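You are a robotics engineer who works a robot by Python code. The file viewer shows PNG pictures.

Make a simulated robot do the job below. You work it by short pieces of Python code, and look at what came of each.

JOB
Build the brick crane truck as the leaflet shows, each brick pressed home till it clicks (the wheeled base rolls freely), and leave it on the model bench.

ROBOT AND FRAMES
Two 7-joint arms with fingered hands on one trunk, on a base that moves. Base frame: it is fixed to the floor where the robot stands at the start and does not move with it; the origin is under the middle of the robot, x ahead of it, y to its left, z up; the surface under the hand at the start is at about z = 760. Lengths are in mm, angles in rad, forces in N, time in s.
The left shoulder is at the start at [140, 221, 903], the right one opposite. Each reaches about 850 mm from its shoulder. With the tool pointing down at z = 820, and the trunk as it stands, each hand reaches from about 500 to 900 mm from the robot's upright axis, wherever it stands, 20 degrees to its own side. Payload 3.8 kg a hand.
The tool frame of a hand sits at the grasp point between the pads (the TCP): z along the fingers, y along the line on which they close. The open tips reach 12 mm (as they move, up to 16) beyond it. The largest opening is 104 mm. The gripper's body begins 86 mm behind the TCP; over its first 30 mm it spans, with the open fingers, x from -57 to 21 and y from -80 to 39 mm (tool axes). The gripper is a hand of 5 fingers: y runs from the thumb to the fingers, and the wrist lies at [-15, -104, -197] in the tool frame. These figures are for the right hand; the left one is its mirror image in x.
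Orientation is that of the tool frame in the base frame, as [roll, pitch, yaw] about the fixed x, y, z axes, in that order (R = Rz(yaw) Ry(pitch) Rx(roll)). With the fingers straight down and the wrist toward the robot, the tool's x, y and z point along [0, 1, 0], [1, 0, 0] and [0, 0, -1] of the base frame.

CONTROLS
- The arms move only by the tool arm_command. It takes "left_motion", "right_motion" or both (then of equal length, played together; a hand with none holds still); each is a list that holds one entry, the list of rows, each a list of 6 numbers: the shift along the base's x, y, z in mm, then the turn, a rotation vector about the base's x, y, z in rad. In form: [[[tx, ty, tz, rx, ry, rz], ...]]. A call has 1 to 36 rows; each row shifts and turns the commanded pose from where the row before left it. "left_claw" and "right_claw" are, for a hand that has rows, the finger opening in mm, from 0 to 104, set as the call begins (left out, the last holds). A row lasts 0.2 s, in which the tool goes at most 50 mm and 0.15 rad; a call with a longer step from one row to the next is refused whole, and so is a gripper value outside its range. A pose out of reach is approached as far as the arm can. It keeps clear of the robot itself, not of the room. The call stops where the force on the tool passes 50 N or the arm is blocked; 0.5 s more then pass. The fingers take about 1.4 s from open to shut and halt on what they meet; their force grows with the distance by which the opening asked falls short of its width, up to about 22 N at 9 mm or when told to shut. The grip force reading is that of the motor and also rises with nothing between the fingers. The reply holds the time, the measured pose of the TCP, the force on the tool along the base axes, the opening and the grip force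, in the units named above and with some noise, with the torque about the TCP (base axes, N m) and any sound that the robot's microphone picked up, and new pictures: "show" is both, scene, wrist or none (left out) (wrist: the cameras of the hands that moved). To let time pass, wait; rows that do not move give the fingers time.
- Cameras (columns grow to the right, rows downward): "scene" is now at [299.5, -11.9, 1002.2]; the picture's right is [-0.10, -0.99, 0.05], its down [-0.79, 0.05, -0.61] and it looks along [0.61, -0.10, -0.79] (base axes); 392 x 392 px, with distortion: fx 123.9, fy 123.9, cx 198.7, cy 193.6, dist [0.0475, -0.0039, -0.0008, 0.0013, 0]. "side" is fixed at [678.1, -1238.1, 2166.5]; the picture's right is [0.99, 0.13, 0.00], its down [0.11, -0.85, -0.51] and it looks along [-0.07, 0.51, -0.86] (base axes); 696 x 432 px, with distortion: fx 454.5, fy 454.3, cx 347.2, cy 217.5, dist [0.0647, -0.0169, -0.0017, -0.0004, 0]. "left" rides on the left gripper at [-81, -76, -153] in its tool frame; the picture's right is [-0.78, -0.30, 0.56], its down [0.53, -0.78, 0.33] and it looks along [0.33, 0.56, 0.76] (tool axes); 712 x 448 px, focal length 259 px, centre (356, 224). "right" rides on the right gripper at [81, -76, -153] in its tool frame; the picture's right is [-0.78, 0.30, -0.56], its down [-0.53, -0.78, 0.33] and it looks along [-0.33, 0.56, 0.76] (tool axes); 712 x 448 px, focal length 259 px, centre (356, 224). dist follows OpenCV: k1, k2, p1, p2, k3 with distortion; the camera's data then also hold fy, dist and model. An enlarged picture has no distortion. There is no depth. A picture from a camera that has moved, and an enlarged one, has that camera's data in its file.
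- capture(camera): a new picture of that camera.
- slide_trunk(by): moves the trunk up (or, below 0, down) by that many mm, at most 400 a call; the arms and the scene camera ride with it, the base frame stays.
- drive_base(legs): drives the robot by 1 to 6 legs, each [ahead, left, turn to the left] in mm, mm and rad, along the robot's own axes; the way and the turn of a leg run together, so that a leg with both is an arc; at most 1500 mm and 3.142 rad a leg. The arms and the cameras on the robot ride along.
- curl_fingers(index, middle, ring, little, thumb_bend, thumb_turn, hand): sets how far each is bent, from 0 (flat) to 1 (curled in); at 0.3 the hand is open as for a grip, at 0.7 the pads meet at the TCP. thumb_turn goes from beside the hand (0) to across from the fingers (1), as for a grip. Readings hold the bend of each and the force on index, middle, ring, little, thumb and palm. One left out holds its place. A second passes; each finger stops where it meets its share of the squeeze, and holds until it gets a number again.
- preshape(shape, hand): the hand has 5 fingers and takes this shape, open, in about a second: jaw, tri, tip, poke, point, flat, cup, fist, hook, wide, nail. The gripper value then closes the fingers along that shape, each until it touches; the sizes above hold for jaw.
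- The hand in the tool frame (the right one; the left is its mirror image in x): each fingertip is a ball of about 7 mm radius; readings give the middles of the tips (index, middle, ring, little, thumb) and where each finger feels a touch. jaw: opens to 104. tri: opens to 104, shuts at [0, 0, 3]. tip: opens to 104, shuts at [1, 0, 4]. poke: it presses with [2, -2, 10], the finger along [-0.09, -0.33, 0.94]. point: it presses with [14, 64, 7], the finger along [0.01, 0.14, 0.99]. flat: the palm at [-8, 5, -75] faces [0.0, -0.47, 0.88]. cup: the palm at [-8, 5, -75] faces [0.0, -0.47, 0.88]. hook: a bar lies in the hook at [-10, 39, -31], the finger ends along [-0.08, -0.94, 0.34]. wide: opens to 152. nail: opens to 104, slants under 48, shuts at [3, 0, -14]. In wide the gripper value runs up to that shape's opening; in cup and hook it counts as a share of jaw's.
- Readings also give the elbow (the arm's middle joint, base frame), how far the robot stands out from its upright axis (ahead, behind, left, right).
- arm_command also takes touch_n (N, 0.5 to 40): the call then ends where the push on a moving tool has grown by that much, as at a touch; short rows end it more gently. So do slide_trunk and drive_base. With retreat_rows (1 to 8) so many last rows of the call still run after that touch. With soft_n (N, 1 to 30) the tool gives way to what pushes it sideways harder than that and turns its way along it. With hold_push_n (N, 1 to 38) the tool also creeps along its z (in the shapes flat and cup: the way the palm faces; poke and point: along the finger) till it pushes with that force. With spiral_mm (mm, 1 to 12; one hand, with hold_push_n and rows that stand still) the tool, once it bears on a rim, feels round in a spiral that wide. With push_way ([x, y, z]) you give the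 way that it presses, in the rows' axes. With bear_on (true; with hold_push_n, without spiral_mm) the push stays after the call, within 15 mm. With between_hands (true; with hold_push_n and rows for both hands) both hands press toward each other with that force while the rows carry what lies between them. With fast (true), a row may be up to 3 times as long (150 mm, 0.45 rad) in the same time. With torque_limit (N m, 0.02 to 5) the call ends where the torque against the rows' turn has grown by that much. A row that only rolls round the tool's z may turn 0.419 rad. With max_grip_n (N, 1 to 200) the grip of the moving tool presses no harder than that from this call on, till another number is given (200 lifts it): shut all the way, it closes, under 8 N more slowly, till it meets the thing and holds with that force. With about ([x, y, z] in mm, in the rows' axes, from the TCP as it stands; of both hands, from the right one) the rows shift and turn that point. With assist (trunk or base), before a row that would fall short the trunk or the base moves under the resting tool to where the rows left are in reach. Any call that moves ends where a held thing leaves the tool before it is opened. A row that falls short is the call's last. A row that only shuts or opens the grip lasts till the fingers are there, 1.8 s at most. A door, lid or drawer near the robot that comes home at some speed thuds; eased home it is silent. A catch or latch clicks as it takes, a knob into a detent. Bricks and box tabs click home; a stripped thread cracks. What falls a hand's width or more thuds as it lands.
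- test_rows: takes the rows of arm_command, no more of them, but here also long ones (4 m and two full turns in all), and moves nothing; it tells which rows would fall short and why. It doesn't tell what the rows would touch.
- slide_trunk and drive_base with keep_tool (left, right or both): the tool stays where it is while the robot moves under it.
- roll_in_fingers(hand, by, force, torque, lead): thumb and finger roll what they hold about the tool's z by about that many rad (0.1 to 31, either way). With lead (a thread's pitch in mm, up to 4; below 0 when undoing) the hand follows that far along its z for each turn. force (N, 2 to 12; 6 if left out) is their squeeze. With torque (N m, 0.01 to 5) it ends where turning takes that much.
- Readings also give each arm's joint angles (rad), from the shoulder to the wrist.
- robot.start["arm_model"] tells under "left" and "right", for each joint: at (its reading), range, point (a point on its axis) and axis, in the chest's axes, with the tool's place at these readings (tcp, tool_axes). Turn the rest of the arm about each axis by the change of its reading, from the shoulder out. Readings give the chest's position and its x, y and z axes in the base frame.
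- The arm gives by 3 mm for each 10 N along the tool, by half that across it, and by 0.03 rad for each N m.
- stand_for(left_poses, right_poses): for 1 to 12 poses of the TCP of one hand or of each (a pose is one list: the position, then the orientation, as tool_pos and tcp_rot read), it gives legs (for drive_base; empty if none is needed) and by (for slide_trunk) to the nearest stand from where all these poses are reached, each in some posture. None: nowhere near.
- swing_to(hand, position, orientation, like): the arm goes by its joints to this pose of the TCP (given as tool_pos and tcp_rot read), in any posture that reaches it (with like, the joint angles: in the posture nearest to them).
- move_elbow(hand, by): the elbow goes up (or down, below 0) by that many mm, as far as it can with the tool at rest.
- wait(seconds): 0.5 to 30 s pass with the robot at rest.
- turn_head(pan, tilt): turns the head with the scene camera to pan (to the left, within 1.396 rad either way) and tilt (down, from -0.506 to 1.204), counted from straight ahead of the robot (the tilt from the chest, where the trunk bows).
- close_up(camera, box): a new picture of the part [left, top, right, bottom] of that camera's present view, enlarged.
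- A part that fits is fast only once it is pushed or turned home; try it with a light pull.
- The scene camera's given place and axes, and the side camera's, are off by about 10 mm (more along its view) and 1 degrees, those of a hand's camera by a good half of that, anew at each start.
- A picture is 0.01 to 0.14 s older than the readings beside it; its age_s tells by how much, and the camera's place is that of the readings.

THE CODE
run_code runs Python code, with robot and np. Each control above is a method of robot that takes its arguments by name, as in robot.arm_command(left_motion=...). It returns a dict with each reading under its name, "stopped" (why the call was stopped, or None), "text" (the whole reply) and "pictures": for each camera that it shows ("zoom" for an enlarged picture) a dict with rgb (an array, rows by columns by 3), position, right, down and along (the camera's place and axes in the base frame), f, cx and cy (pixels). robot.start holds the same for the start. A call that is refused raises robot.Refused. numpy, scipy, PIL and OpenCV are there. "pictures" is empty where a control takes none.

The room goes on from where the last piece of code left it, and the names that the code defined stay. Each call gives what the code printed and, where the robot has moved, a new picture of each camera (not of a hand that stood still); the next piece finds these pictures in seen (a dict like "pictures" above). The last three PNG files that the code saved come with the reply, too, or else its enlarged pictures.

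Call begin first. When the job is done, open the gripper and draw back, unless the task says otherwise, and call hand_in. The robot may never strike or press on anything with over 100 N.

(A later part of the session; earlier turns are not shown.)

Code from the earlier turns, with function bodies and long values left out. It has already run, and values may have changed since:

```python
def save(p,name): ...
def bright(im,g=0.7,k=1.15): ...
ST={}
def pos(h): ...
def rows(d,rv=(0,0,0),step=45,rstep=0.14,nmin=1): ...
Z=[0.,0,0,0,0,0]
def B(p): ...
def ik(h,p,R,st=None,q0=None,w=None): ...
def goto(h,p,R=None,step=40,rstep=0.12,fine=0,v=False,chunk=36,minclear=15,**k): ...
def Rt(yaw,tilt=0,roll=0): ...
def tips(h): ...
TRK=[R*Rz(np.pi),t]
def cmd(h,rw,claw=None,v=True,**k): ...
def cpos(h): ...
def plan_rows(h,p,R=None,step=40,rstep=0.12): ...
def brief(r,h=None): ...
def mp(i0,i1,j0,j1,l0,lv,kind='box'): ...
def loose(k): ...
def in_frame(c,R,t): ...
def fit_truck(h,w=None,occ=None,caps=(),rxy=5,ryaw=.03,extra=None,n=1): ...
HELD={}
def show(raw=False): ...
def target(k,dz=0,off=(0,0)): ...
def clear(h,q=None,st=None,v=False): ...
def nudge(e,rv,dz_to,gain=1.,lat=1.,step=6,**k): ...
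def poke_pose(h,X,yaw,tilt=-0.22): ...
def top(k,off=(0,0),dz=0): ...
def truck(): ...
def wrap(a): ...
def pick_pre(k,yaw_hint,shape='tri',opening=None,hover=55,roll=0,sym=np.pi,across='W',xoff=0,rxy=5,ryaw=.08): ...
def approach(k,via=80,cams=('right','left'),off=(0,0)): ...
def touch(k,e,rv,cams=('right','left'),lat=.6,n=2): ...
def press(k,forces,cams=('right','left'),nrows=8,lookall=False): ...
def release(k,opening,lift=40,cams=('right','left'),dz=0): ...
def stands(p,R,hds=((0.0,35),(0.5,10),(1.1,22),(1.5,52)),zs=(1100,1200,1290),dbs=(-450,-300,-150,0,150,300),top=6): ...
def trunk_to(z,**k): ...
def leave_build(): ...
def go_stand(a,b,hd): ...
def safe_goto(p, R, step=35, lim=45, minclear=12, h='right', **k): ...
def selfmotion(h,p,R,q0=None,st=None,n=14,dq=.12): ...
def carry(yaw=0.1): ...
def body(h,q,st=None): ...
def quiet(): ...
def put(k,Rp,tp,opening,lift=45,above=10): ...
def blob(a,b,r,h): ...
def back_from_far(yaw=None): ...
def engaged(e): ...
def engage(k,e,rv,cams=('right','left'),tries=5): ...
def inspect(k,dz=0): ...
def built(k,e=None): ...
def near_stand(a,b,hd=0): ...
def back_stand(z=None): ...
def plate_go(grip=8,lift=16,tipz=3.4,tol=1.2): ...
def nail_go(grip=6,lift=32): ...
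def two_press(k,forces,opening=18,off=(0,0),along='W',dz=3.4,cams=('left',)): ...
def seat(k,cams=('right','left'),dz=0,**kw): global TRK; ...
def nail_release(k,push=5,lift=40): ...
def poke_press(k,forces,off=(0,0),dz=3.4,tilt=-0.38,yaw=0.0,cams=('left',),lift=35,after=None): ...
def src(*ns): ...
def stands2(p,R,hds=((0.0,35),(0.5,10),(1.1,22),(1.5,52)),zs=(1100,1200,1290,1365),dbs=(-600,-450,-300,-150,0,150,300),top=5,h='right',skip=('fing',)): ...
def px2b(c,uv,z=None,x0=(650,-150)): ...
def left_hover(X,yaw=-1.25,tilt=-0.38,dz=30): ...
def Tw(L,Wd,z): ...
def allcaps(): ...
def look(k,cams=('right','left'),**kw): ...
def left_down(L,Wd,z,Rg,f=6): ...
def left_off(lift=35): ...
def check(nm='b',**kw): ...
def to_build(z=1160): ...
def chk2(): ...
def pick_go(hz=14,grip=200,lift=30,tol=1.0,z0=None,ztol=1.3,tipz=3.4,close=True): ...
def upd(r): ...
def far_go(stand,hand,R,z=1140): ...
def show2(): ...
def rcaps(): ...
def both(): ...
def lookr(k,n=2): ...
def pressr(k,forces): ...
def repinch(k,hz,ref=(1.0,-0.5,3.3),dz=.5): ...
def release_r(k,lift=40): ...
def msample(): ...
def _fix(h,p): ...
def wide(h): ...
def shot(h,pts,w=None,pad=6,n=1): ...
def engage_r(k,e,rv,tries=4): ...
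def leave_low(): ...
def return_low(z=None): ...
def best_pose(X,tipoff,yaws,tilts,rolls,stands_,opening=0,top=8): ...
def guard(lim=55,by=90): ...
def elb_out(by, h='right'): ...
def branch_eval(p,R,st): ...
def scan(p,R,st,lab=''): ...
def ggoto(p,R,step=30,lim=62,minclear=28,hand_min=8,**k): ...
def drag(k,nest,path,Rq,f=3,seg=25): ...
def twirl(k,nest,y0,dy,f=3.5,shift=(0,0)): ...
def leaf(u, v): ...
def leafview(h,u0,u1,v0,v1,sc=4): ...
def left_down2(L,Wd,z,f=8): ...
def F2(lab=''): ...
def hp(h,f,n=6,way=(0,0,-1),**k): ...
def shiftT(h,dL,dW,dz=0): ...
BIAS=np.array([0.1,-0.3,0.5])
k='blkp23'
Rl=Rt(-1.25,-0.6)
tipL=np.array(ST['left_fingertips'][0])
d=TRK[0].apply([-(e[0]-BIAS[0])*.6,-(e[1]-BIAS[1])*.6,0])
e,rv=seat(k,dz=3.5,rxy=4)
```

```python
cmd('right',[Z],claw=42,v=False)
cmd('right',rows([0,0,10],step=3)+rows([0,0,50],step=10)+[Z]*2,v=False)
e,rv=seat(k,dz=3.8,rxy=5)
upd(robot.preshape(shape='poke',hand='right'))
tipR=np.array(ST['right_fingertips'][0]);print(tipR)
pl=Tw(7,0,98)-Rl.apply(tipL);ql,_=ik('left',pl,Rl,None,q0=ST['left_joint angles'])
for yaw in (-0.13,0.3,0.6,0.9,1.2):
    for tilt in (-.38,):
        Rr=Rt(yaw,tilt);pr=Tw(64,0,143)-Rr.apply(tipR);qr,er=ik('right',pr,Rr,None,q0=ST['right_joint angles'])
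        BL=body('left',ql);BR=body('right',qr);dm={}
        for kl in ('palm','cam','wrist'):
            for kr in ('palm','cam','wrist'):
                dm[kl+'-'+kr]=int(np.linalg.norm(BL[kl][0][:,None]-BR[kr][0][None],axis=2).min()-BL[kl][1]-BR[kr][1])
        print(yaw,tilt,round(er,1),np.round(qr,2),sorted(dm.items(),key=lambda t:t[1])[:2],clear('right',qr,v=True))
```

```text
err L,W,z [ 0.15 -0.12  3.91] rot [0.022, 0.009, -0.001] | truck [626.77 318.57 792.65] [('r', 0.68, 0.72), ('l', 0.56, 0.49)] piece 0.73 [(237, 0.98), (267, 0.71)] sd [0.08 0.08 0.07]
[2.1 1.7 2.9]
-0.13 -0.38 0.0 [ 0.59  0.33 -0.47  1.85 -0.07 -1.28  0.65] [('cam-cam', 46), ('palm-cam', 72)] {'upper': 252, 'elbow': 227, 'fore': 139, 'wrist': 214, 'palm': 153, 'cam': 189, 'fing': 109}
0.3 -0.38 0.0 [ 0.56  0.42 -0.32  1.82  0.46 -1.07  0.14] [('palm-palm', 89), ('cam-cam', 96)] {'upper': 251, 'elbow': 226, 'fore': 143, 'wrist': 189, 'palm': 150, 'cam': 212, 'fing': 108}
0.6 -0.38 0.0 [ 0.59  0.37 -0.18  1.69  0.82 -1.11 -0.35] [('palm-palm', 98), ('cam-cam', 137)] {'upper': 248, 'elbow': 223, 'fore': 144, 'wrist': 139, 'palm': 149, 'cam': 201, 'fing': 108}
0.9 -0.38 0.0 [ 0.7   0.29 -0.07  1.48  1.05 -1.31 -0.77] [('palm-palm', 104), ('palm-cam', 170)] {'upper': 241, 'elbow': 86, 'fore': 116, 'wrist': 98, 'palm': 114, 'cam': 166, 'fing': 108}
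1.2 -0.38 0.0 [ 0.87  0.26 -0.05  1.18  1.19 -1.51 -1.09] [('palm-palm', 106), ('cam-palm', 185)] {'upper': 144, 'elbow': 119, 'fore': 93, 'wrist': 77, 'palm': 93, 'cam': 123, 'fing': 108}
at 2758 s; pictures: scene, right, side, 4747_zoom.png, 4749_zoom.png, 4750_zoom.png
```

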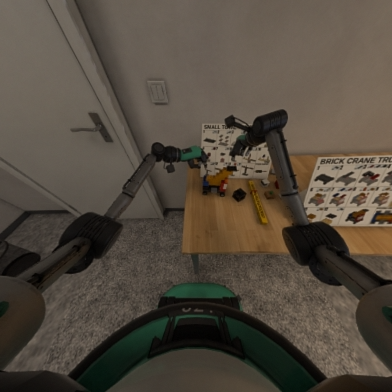

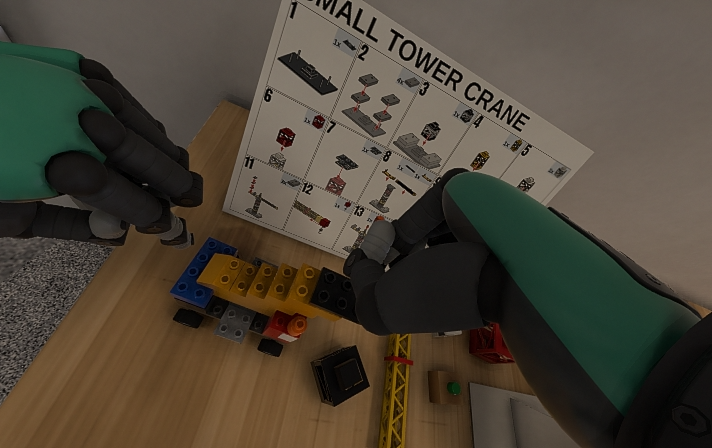

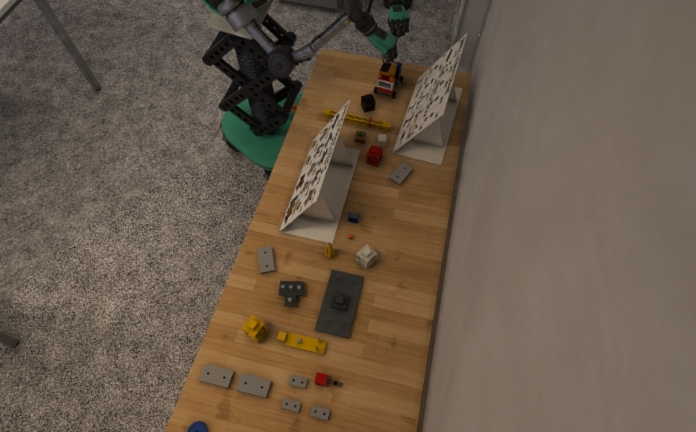

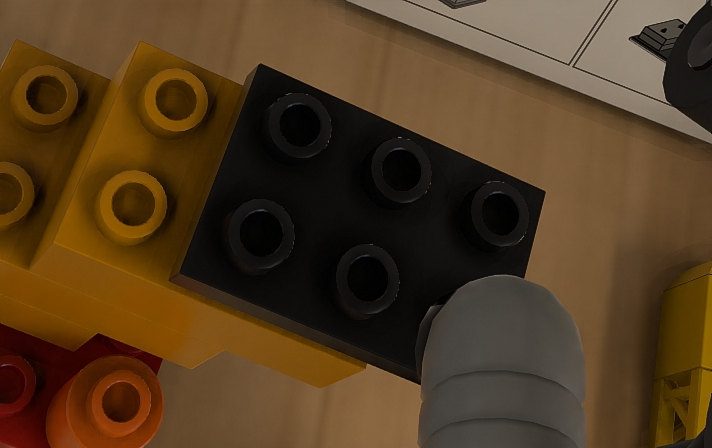

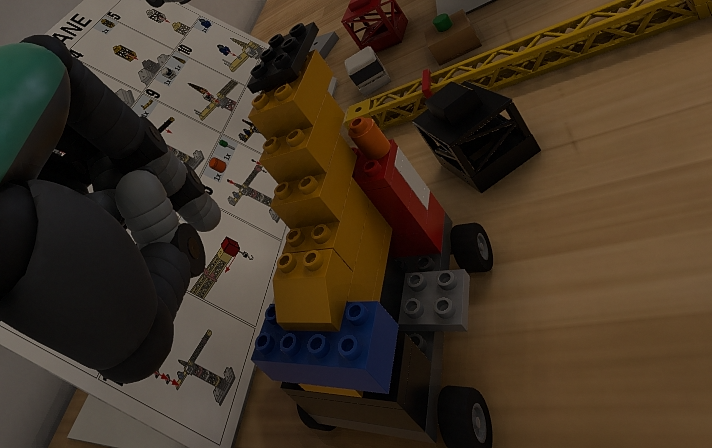

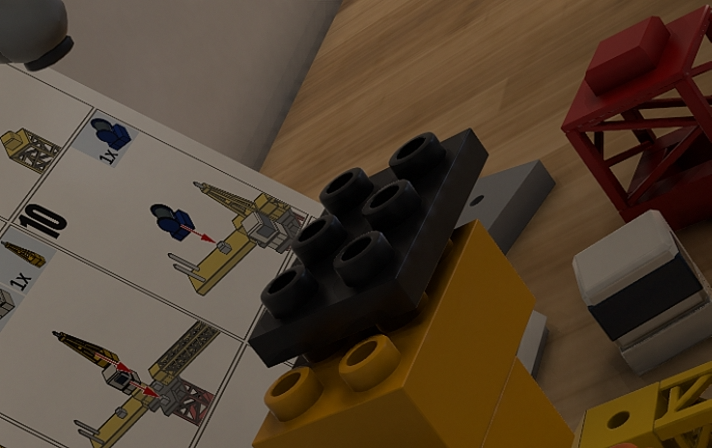

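```python
Rr=Rt(0.7,-0.38)
goto('right',Tw(64,0,185)-Rr.apply(tipR),Rr,step=15,rstep=.1,chunk=4,v=True)
goto('right',Tw(64,0,168)-Rr.apply(tipR),Rr,step=10);cmd('right',[Z]*2,v=False)
goto('left',Tw(6,0,123)-Rl.apply(tipL),Rl,step=15,chunk=3,v=True);cmd('left',[Z]*2,v=False)
e,rv=seat(k,dz=3.8,rxy=5)
left_down2(7,0,100.)
e,rv=seat(k,dz=3.8,rxy=5);show();F2()
```

```text
right at [618.64 251.32 977.5 ] err 2.13 0.0034 clear 139 q [0.7, 0.412, -0.19, 1.66, 0.96, -1.204, -0.407]
left at [627.32 315.28 917.5 ] err 0.38 0.0058 clear 130 q [0.935, 0.072, -0.546, 1.028, 1.471, -0.939, -1.1]
err L,W,z [ 0.27 -0.36  3.81] rot [0.016, 0.009, -0.001] | truck [628.26 317.59 791.74] [('r', 0.54, 0.67), ('l', 0.5, 0.55)] piece 0.66 [(247, 0.96), (264, 0.92)] sd [0.06 0.1  0.06]
truck by left [627.31 319.78 791.56] 0.43 [(2190, 0.54)] move [  0.19   0.23 -14.49]
left tip off [ 0.28 -2.48 -8.56] 0.48 [(2254, 0.56)]
left t 2770.2 B [626.   314.61 891.6 ] F [1.9, 0.0, 4.4] M [-0.04, 0.0, 0.04] open 0.0 ff [3.7, 0.0, 0.0, 0.1, 0.0, 0.0] stop: stopped in row 10 (left hand): the force on the tool changed by as much as was asked; the commanded pose now lies on the row's line, as far along as the tool got
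tip in truck [ 9.  -0.8 97.3] [626.84 320.65 791.92] [(2237, 0.54)]
err L,W,z [ 0.4  -0.53  3.87] rot [0.018, 0.009, -0.0] | truck [628.15 317.68 791.77] [('r', 0.55, 0.66), ('l', 0.51, 0.53)] piece 0.64 [(251, 0.98), (263, 0.9)] sd [0.06 0.1  0.05]
 F(L,W,z) left [0.  2.8 8. ] right [ 0.2  0.1 -0.8] ff 8.0 0.0 tipL [-2.5 -8.4 99.2] tipR [ 65.7  -2.4 167.5]
at 2772 s; pictures: scene, right, left, side, a.png, b.png
```

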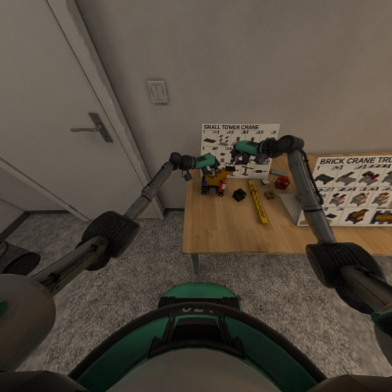

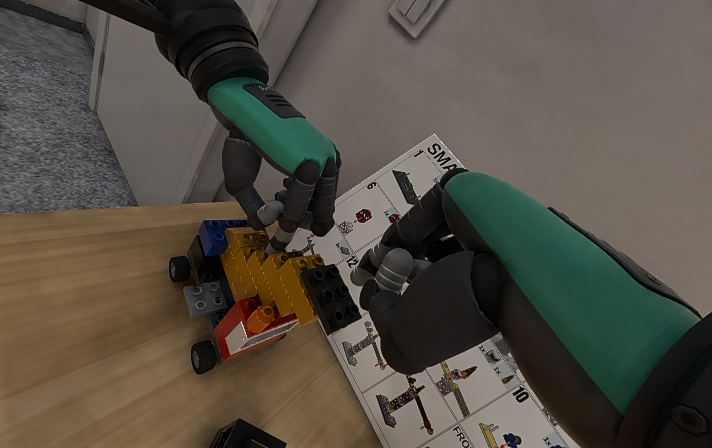

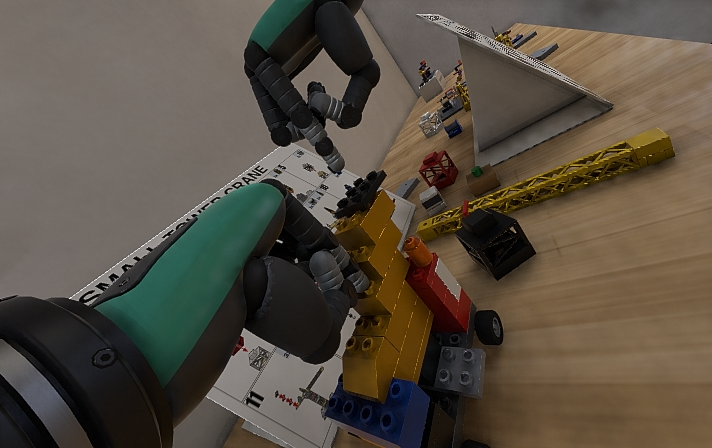

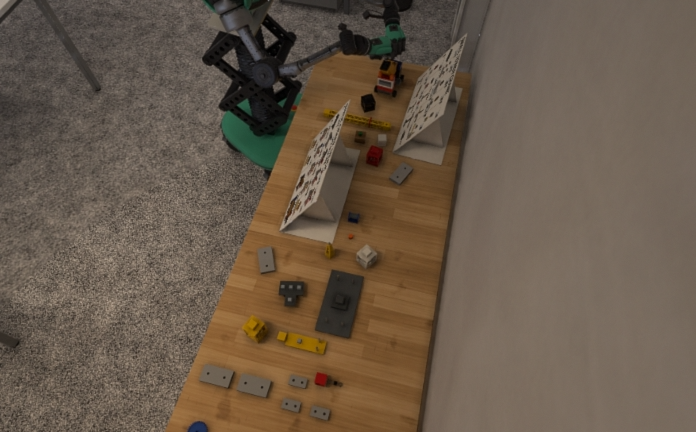

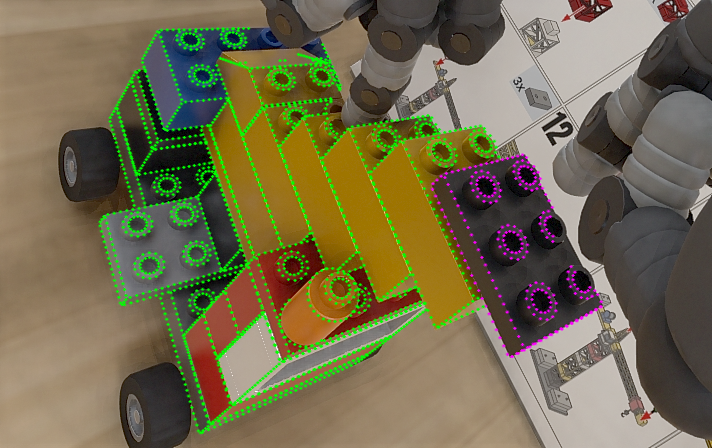

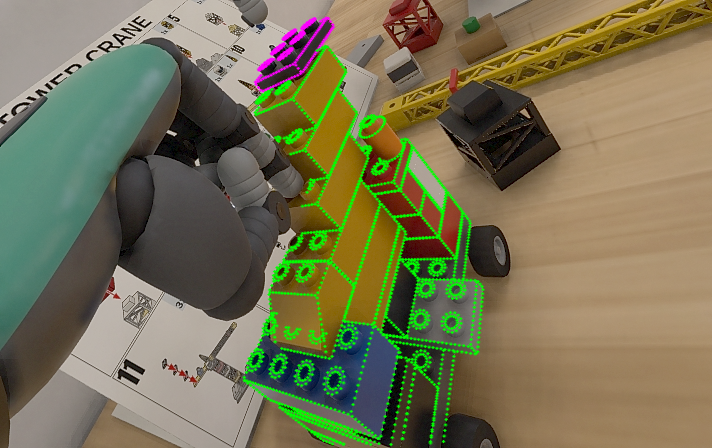

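```python
print(ST['left_fingertips'],B(pos('left')),ST['left_finger forces'],ST['left_joint angles'],tipL)
print([ (a,ST[a]) for a in ST if a.startswith('left_') and ('touch' in a or 'bend' in a or 'curl' in a or 'shape' in a)])
F2();F2()
print(ST['left_fingertips'],B(pos('left')))
e,rv=seat(k,dz=3.8,rxy=6);show();both()
```

```text
[[-4.5, -8.9, -0.5], [8.9, -5.1, -47.6], [25.4, -6.6, -55.0], [37.6, -8.7, -61.7], [-6.2, -2.5, -41.5]] [626.8  315.42 896.4 ] [8.0, 0.0, 0.0, 0.0, 0.1, 0.0] [0.911, 0.054, -0.534, 0.984, 1.489, -0.925, -1.171] [-2.   0.5  3.2]
[('left_shape', 'poke'), ('left_bend', [0.74, 0.93, 0.95, 0.96, 1.0, 1.0]), ('left_touch', [[-6.3, -10.3, 2.2], None, None, None, None])]
 F(L,W,z) left [-0.1  2.4  4.6] right [ 0.3  0.2 -0.5] ff 6.0 0.0 tipL [ 0.1 -4.8 98.2] tipR [ 65.6  -2.1 167.3]
 F(L,W,z) left [0.7 2.6 5.7] right [-1.4  0.1  0.2] ff 6.0 0.0 tipL [ 0.1 -4.9 98.2] tipR [ 65.7  -2.2 167.4]
[[-2.3, -5.3, 1.2], [8.9, -5.1, -47.6], [25.4, -6.6, -55.0], [37.6, -8.7, -61.7], [-6.2, -2.5, -41.5]] [626.6  315.39 894.7 ]
err L,W,z [7.37 0.05 3.08] rot [0.006, 0.01, 0.016] | truck [628.52 322.88 791.82] [('r', 0.47, 0.6), ('l', 0.47, 0.5)] piece 0.1 [(252, 0.31), (251, 0.47)] sd [0.12 0.21 0.09]
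err L,W,z [ 0.69 -1.68  4.2 ] rot [0.028, 0.009, -0.004] | truck [628.44 322.84 791.94] [('r', 0.5, 0.6), ('l', 0.5, 0.49)] piece 0.48 [(255, 0.9), (264, 0.69)] sd [0.07 0.11 0.06]
[('right', [628.4, 322.8, 791.9], -1.6929, 0.59), ('left', [626.7, 324.2, 792.4], -1.6922, 0.5)] [618.3 250.8 962.4] [618.3 251.6 962.5] [0.67, 0.41, -0.192, 1.651, 0.96, -1.175, -0.428]
at 2773 s; pictures: scene, side, a.png, b.png
```

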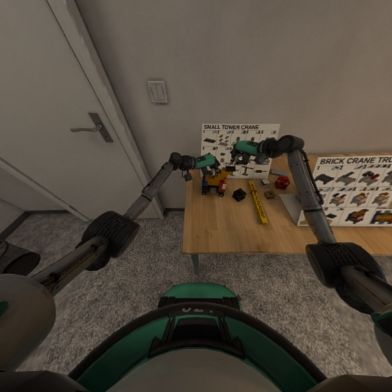

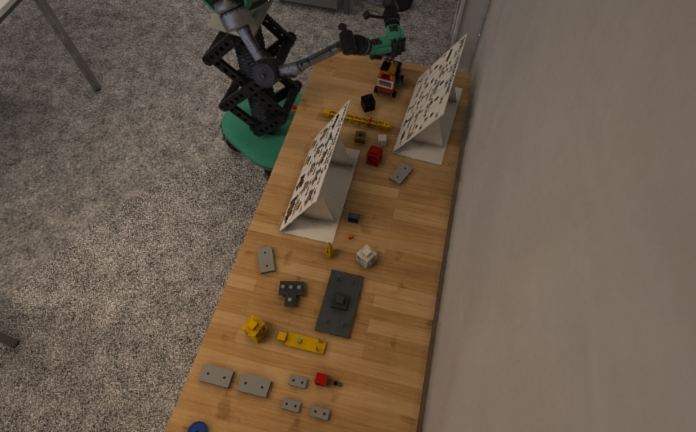

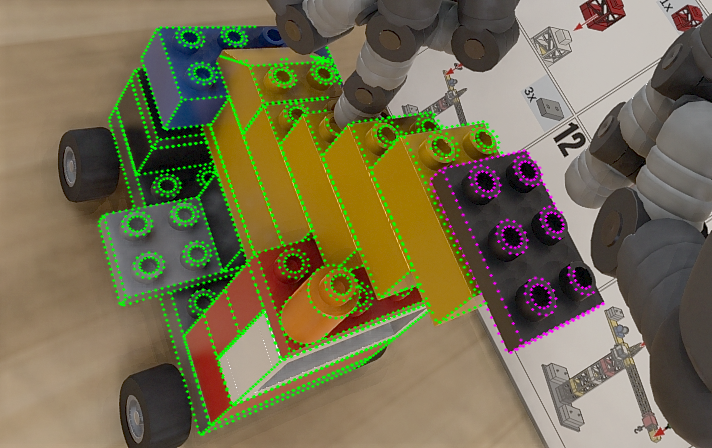

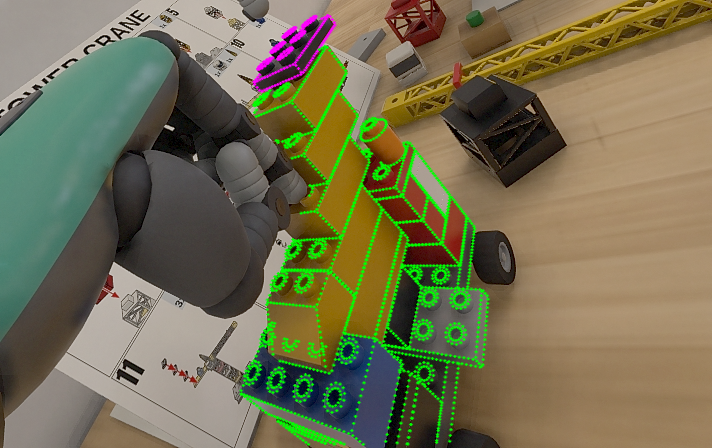

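```python
def F3(lab='',s=1.0):
    r=upd(robot.wait(seconds=s));Ri=TRK[0].inv();FL=Ri.apply(r['left_wrist_force']);FR=Ri.apply(r['right_wrist_force'])
    print(lab,'F left',FL.round(1),'right',FR.round(1),'ff',r['left_finger forces'][0],r['right_finger forces'][0],'tool tips',r['left_fingertips'][0],r['right_fingertips'][0])
    return FL,FR
shiftT('left',0,1.2);FL,FR=F3('a')
if FL[1]>1.3: shiftT('left',0,1.0);FL,FR=F3('b')
e,rv=seat(k,dz=3.8,rxy=6);e,rv=seat(k,dz=3.8,rxy=4);show();both()
print(TRK[0].inv().apply(tips('left')[0]-TRK[1]))
```

```text
a F left [0.4 2.1 5.3] right [-1.2 -0.6  0.7] ff 5.1 0.0 tool tips [-4.2, -6.3, -0.1] [1.8, 0.0, 2.7]
b F left [-0.4 -0.8  2.7] right [ 0.  -0.9  0.1] ff 4.1 0.0 tool tips [-4.2, -6.3, -0.1] [1.8, 0.0, 2.7]
err L,W,z [ 0.25 -0.6   3.97] rot [0.019, 0.009, -0.0] | truck [628.79 323.33 791.72] [('r', 0.54, 0.65), ('l', 0.52, 0.52)] piece 0.65 [(253, 0.91), (263, 0.91)] sd [0.06 0.1  0.05]
err L,W,z [ 0.27 -0.6   3.96] rot [0.018, 0.01, -0.001] | truck [628.79 323.33 791.71] [('r', 0.54, 0.65), ('l', 0.53, 0.55)] piece 0.66 [(253, 0.91), (263, 0.89)] sd [0.06 0.1  0.05]
[('right', [628.8, 323.3, 791.7], -1.6944, 0.63), ('left', [627.4, 326.1, 792.4], -1.6928, 0.54)] [618.1 250.7 962.5] [618.3 251.6 962.5] [0.67, 0.41, -0.192, 1.651, 0.96, -1.175, -0.428]
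[ 5.15 -5.29 97.98]
at 2777 s; pictures: scene, side, a.png, b.png
```

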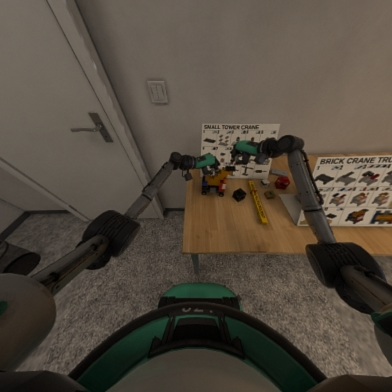

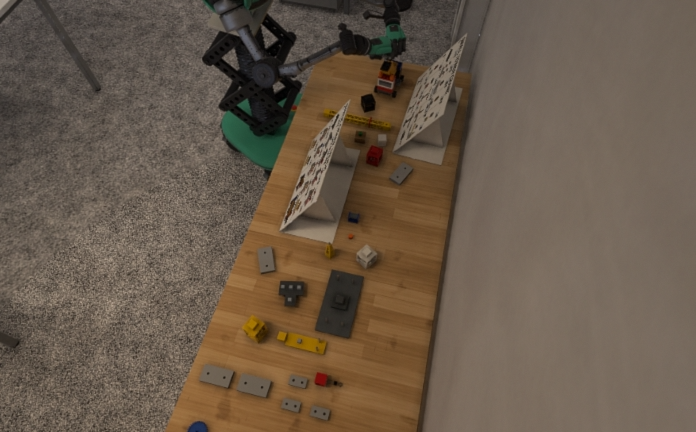

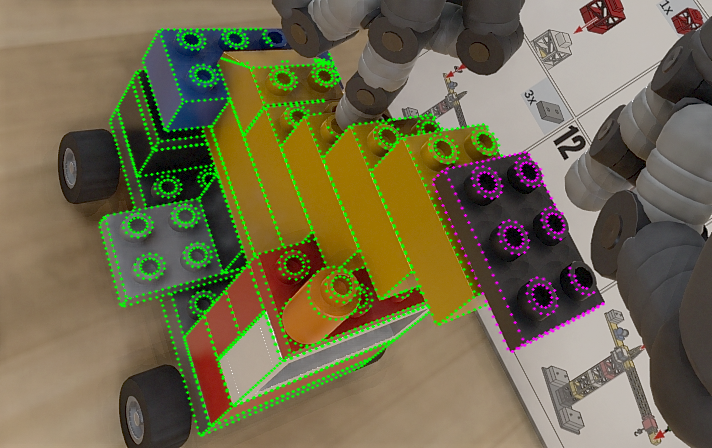

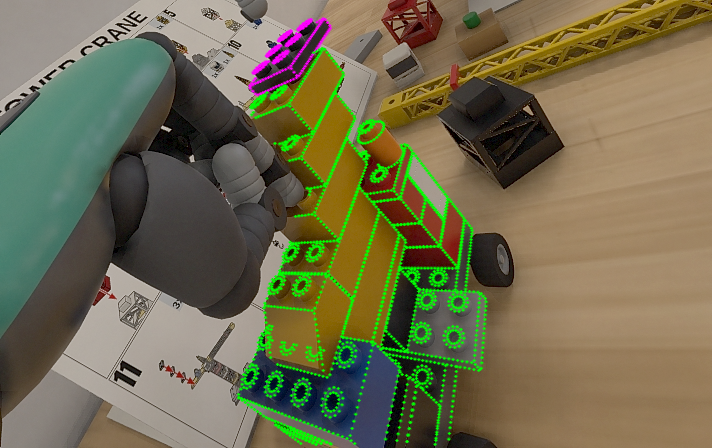

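```python
def rtip():
    R1,t1,c,sc,info=fit_truck('right',None,None,allcaps(),rxy=5)
    x=R1.inv().apply(tips('right')[0]-t1);print('right tip in truck',x.round(1),B(t1).round(1),info);return x
NEST=np.array([64.3,-0.4,144.])
x=rtip();d=NEST+[0,0,10]-x
cmd('right',rows(TRK[0].apply(d),step=5)+[Z,Z],v=False)
x=rtip();d=NEST+[0,0,5]-x;d[:2]*=.8
cmd('right',rows(TRK[0].apply(d),step=3)+[Z,Z],v=False)
x=rtip();F3(s=.6)
e,rv=seat(k,dz=3.8,rxy=4);show()
c=shot('right',np.array([Tw(45,-20,130),Tw(100,20,160),Tw(45,20,160),Tw(100,-20,130)]),pad=4);save(bright(c.rgb.astype(np.uint8)),'a.png')
c=shot('left',np.array([Tw(45,-20,125),Tw(100,20,165),Tw(45,20,165),Tw(100,-20,125)]),pad=4);save(bright(c.rgb.astype(np.uint8)),'b.png')
```

```text
right tip in truck [ 71.3  -1.6 168.4] [628.8 323.3 791.7] [(2166, 0.63)]
right tip in truck [ 66.   -0.7 154.7] [627.5 325.1 791.7] [(2165, 0.64)]
right tip in truck [ 63.2  -0.5 148.3] [628.5 325.7 792.4] [(2114, 0.63)]
 F left [0.8 0.5 4.9] right [ 0.2  0.4 -0.6] ff 6.2 0.1 tool tips [-3.1, -6.0, -0.1] [1.8, 0.0, 2.7]
err L,W,z [ 0.26 -0.54  3.96] rot [0.018, 0.009, 0.002] | truck [628.41 325.61 792.41] [('r', 0.56, 0.65), ('l', 0.4, 0.54)] piece 0.72 [(117, 1.0), (219, 0.92)] sd [0.1  0.14 0.07]
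at 2782 s; pictures: scene, right, side, a.png, b.png
```

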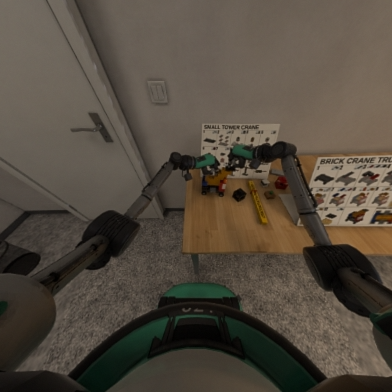

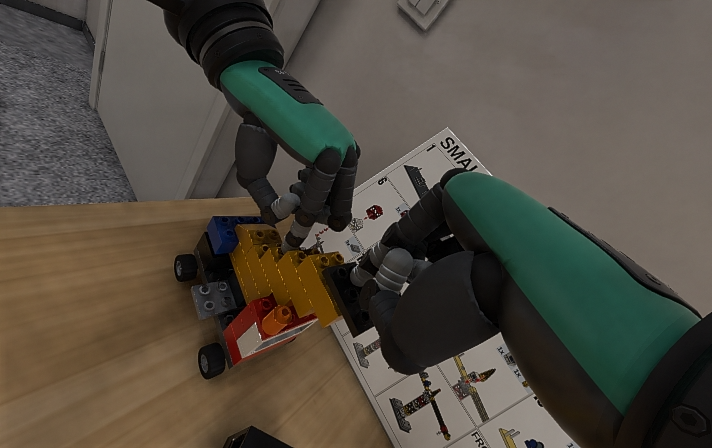

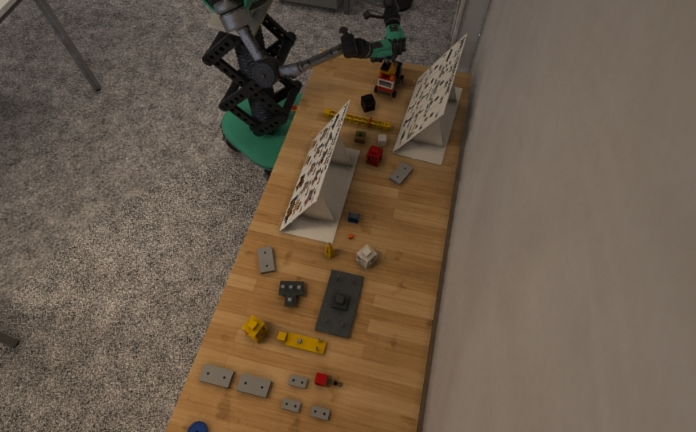

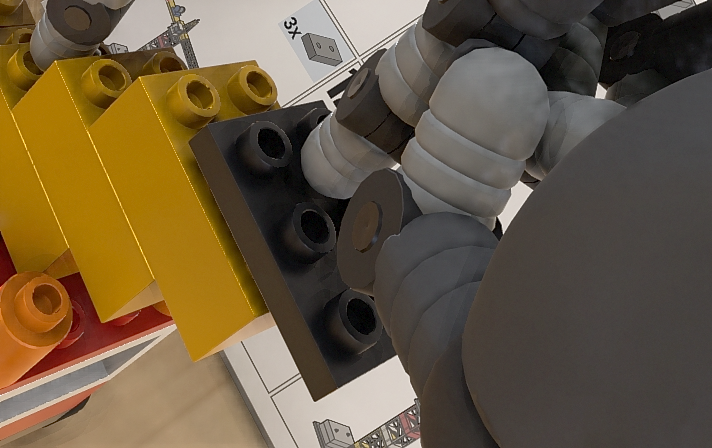

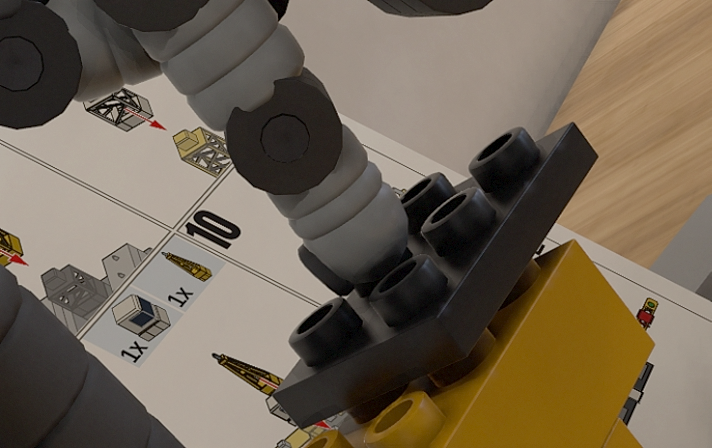

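```python
d=np.array([65.,-.9,0])-x*[1,1,0]
cmd('right',[[float(v) for v in np.r_[TRK[0].apply(d*.8+[0,0,-.7]),0,0,0]],Z],v=False)
x=rtip()
r=cmd('right',rows([0,0,-7],step=.7)+[Z],touch_n=1.5)
def status(lab='',pics=True):
    FL,FR=F3(lab,s=.8);x=rtip();e,rv=seat(k,dz=DZ,rxy=5)
    print('   M1 %.0f M2 %.0f'%(FR[2]*16-FR[0]*51,FR[2]*32-FR[0]*44-FL[2]*25),'left tip',TRK[0].inv().apply(tips('left')[0]-TRK[1]).round(1))
    if pics:
        c=shot('right',np.array([Tw(0,-20,70),Tw(100,20,160),Tw(0,20,120),Tw(100,-20,110)]),pad=4);save(bright(c.rgb.astype(np.uint8)),'a.png')
        c=shot('left',np.array([Tw(10,-20,80),Tw(100,20,165),Tw(45,20,165),Tw(100,-20,110)]),pad=4);save(bright(c.rgb.astype(np.uint8)),'b.png')
    return FL,FR,e,rv
DZ=3.8
FL,FR,e,rv=status('touch')
```

```text
right tip in truck [ 65.5  -0.2 147.4] [628.  324.7 792.5] [(2136, 0.64)]
right t 2785.9 B [619.73 258.42 938.8 ] F [-1.6, -0.2, 1.3] M [0.0, -0.03, -0.01] open 0.5 ff [1.2, 0.0, 0.1, 0.0, 0.0, 0.0] stop: stopped in row 7 (right hand): the force on the tool changed by as much as was asked; the commanded pose now lies on the row's line, as far along as the tool got
touch F left [0.4 0.2 2.6] right [0.1 0.4 0.6] ff 2.4 1.3 tool tips [-4.3, -6.2, 1.1] [2.6, 0.7, 3.2]
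right tip in truck [ 64.2  -0.3 144.4] [628.5 325.4 791.8] [(2114, 0.64)]
err L,W,z [ 0.32 -0.55  3.73] rot [0.006, 0.008, 0.002] | truck [628.5  325.36 791.75] [('r', 0.52, 0.65), ('l', 0.51, 0.54)] piece 0.74 [(108, 0.99), (204, 0.93)] sd [0.12 0.15 0.07]
   M1 5 M2 -50 left tip [ 8.3 -5.9 97.8]
at 2787 s; pictures: scene, right, side, a.png, b.png
```

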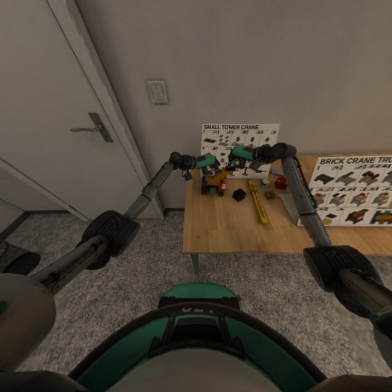

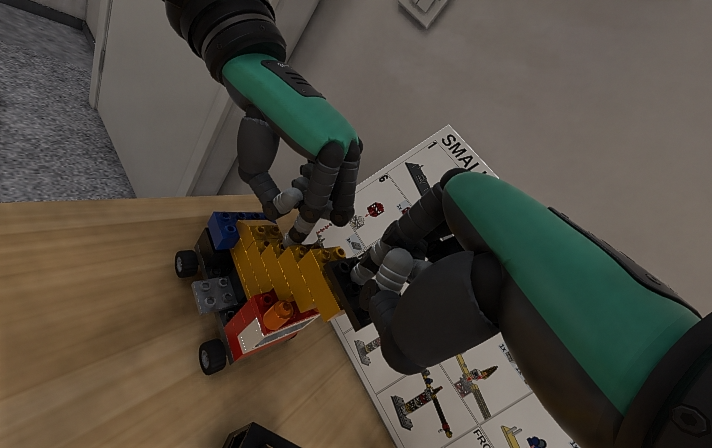

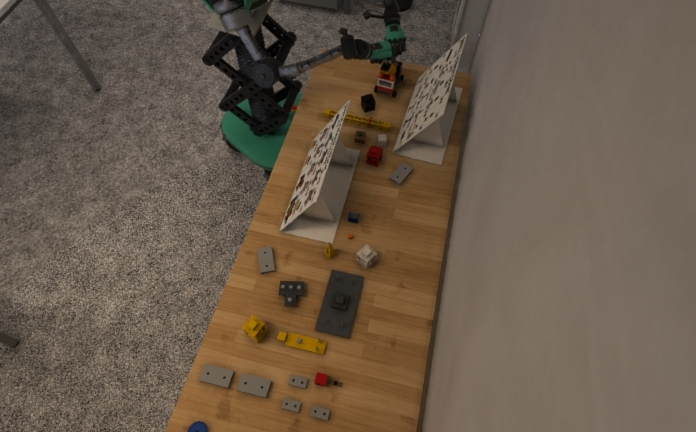

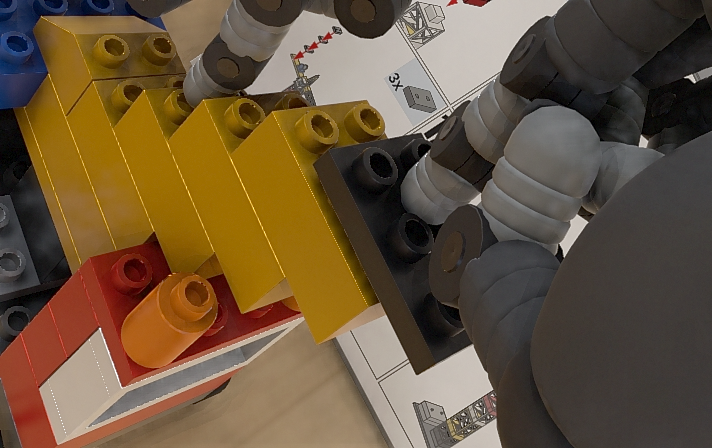

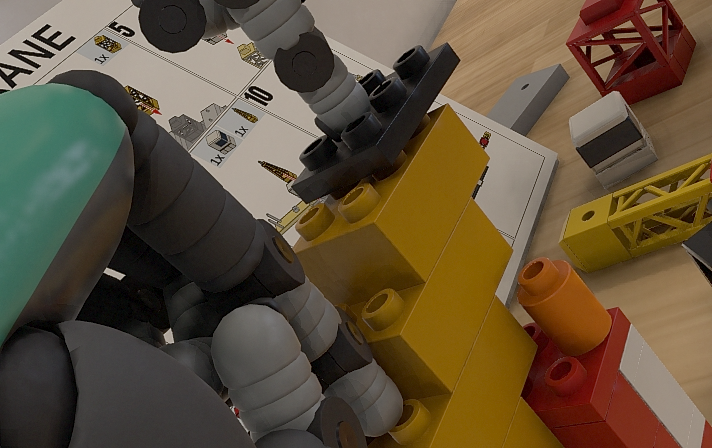

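```python
hp('right',3,n=5);F3('r3',.5)
hp('left',5.5,n=5);F3('l5',.5)
hp('right',5,n=5)
FL,FR,e,rv=status('r5')
```

```text
r3 F left [0.3 1.  1.9] right [-0.7 -0.6  2.8] ff 2.3 3.4 tool tips [-3.6, -7.3, 0.4] [2.3, -0.2, 2.7]
l5 F left [-0.7  0.6  5.8] right [-0.3 -0.6  1.8] ff 5.4 2.4 tool tips [-3.6, -7.3, 0.4] [2.1, 0.4, 3.4]
r5 F left [-0.8  2.2  4.7] right [ 0.9 -1.5  4.3] ff 5.0 5.0 tool tips [-3.6, -7.3, 0.4] [1.5, 3.3, 4.1]
right tip in truck [ 63.8   1.4 142.9] [628.3 326.2 791.8] [(2111, 0.63)]
err L,W,z [ 0.35 -0.42  3.13] rot [0.002, 0.017, 0.004] | truck [628.34 326.19 791.83] [('r', 0.51, 0.63), ('l', 0.44, 0.55)] piece 0.74 [(112, 0.99), (213, 0.88)] sd [0.12 0.16 0.07]
   M1 22 M2 -20 left tip [ 7.5 -5.7 97.5]
at 2793 s; pictures: scene, side, a.png, b.png
```

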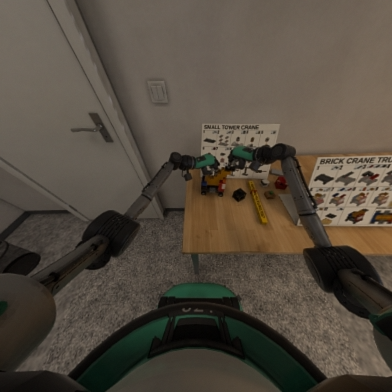

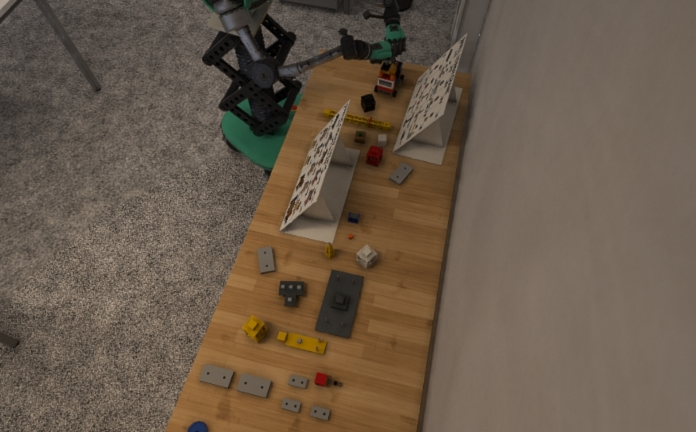

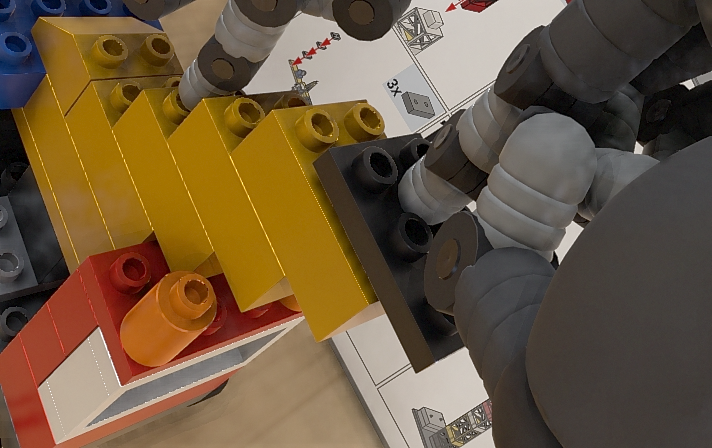

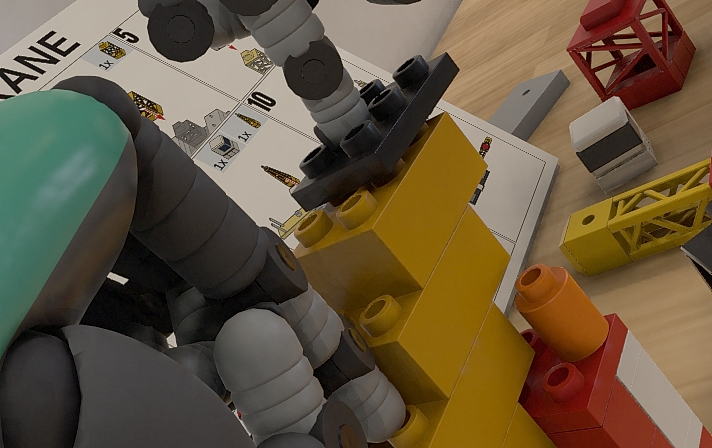

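```python
def trim(ratio=.22,n=2,Hmin=0):
    for i in range(n):
        FL,FR=F3('  trim',.8);H=(FR[0]-FL[0])/2;Ht=max(ratio*FR[2],Hmin)
        dL=np.clip(-(Ht-H)/1.8,-.8,.8) if abs(Ht-H)>.7 else 0;dW=np.clip(FR[1]/2.5,-.7,.7) if abs(FR[1])>1.1 else 0
        dWl=np.clip(FL[1]/2.5,-.7,.7) if abs(FL[1])>1.8 else 0
        if dL==0 and dW==0 and dWl==0: break
        if dL or dW: shiftT('right',dL,dW)
        if dWl: shiftT('left',0,dWl)
hp('left',9,n=6);trim(Hmin=1.5)
hp('right',7.5,n=5);trim(n=1)
DZ=3.0
FL,FR,e,rv=status('r7.5')
```

```text
trim F left [-1.1  1.4  7.6] right [ 0.8 -2.3  4.2] ff 8.4 4.8 tool tips [-3.6, -7.3, 0.4] [1.5, 3.3, 4.1]
  trim F left [-0.9  1.1  9.7] right [ 1.3 -1.6  2.7] ff 9.5 3.6 tool tips [-3.6, -7.3, 0.4] [1.5, 3.3, 4.1]
  trim F left [-0.5  2.8  9.2] right [-0.7 -0.7  7.3] ff 9.4 8.0 tool tips [-3.9, -7.5, 0.2] [2.0, 2.9, 3.8]
r7.5 F left [-3.4 -2.6  8.1] right [2.5 0.4 6. ] ff 14.1 6.1 tool tips [-2.8, -4.2, 0.2] [2.0, 2.9, 3.8]
right tip in truck [ 63.9  -0.6 142.3] [628.3 325.5 792. ] [(2134, 0.61)]
err L,W,z [ 0.54 -0.51  2.85] rot [-0.012, -0.006, 0.008] | truck [628.33 325.47 792.  ] [('r', 0.53, 0.63), ('l', 0.47, 0.53)] piece 0.63 [(98, 0.94), (198, 0.88)] sd [0.13 0.17 0.07]
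   M1 -30 M2 -119 left tip [ 6.6 -2.  97.2]
at 2802 s; pictures: scene, side, a.png, b.png
```

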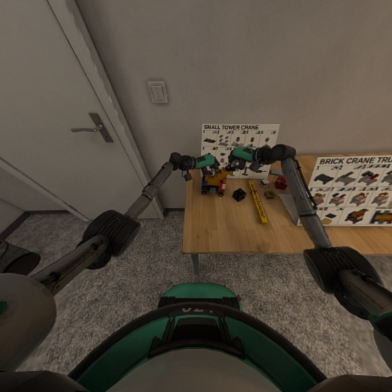

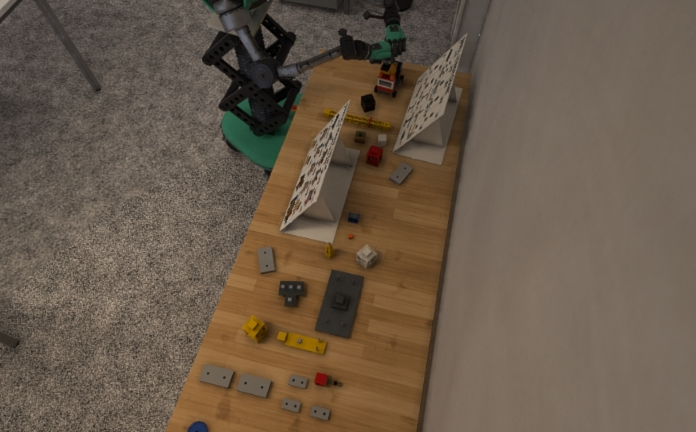

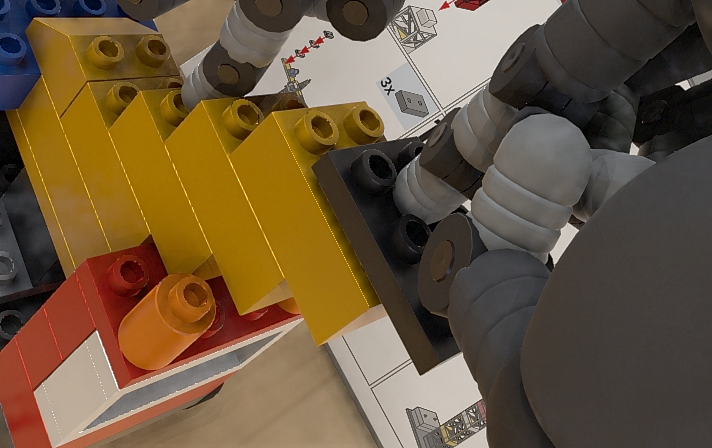

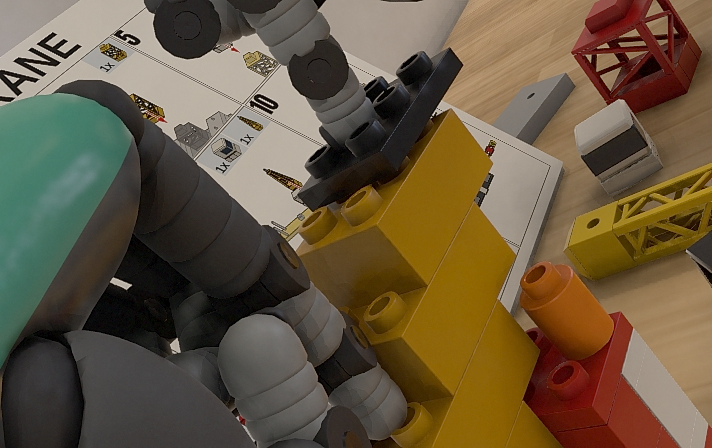

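```python
FL,FR=F3('pre',.8)
r=hp('right',9.5,n=5)
DZ=2.0
FL,FR,e,rv=status('r9.5')
```

```text
pre F left [-2.6 -2.8  9.7] right [1.2 1.3 6.1] ff 12.0 6.0 tool tips [-2.4, -5.3, 0.5] [1.8, 1.6, 3.7]
r9.5 F left [-0.9 -1.   9. ] right [2.4 0.7 9.1] ff 10.7 8.4 tool tips [-2.9, -4.9, 0.9] [1.5, 3.3, 4.3]
right tip in truck [ 63.3   0.4 140.5] [627.4 325.  791.9] [(2115, 0.61)]
err L,W,z [ 0.72 -0.44  2.38] rot [-0.024, -0.076, 0.005] | truck [627.39 324.96 791.88] [('r', 0.52, 0.62), ('l', 0.4, 0.53)] piece 0.56 [(90, 0.96), (198, 0.86)] sd [0.13 0.16 0.08]
   M1 23 M2 -39 left tip [ 7.5 -2.7 96.3]
at 2805 s; pictures: scene, side, a.png, b.png
```

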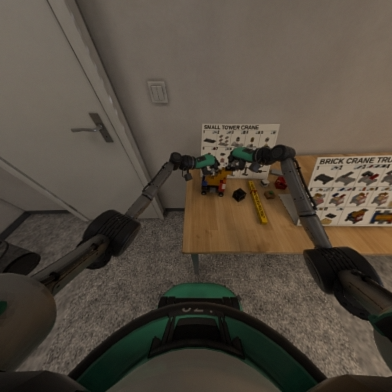

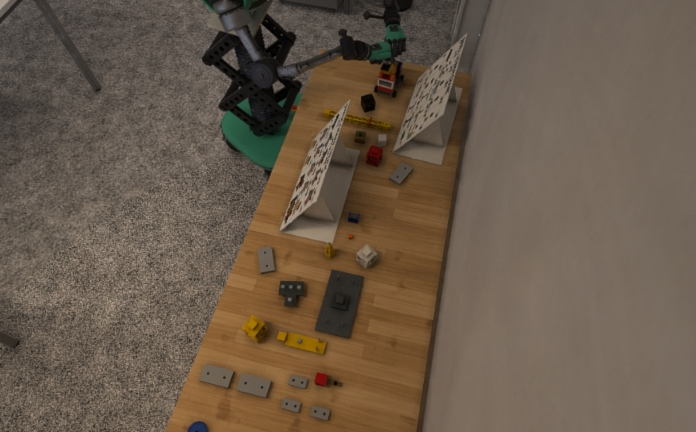

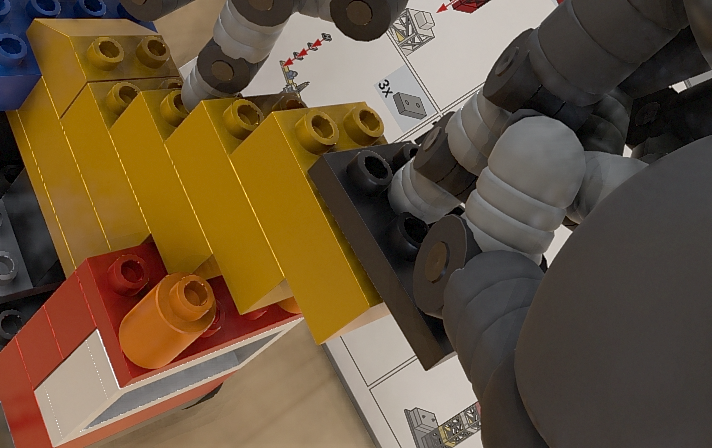

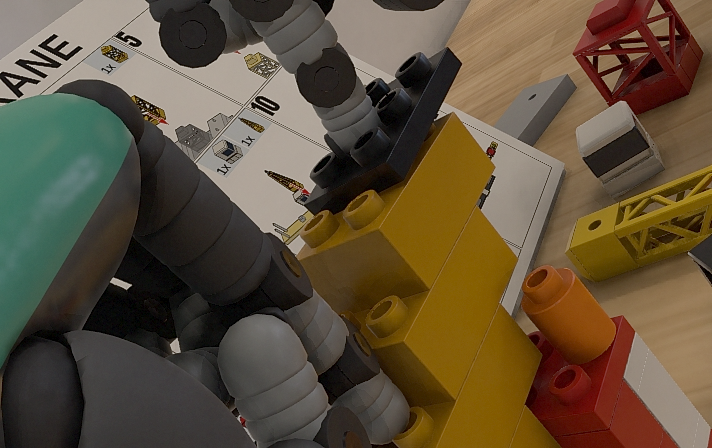

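```python
hp('left',12,n=5);trim(ratio=.2,n=1)
r=hp('right',12,n=5)
DZ=1.5
FL,FR,e,rv=status('r12')
```

```text
trim F left [-0.3  0.8 12.6] right [ 0.2 -0.   8.7] ff 12.9 8.7 tool tips [-2.5, -5.9, 0.0] [1.5, 3.3, 4.3]
r12 F left [-1.   2.2 13.5] right [ 1.7  0.7 11.4] ff 12.8 11.3 tool tips [-4.4, -7.9, -0.2] [2.1, 3.6, 4.3]
right tip in truck [ 63.2  -1.  139.5] [627.9 326.3 792.3] [(2096, 0.6)]
err L,W,z [ 1.25 -0.46  1.21] rot [0.008, -0.054, 0.005] | truck [627.88 326.3  792.25] [('r', 0.51, 0.61), ('l', 0.41, 0.51)] piece 0.63 [(82, 0.74), (188, 0.82)] sd [0.13 0.18 0.08]
   M1 97 M2 -46 left tip [ 6.1 -6.3 96.8]
at 2810 s; pictures: scene, side, a.png, b.png
```

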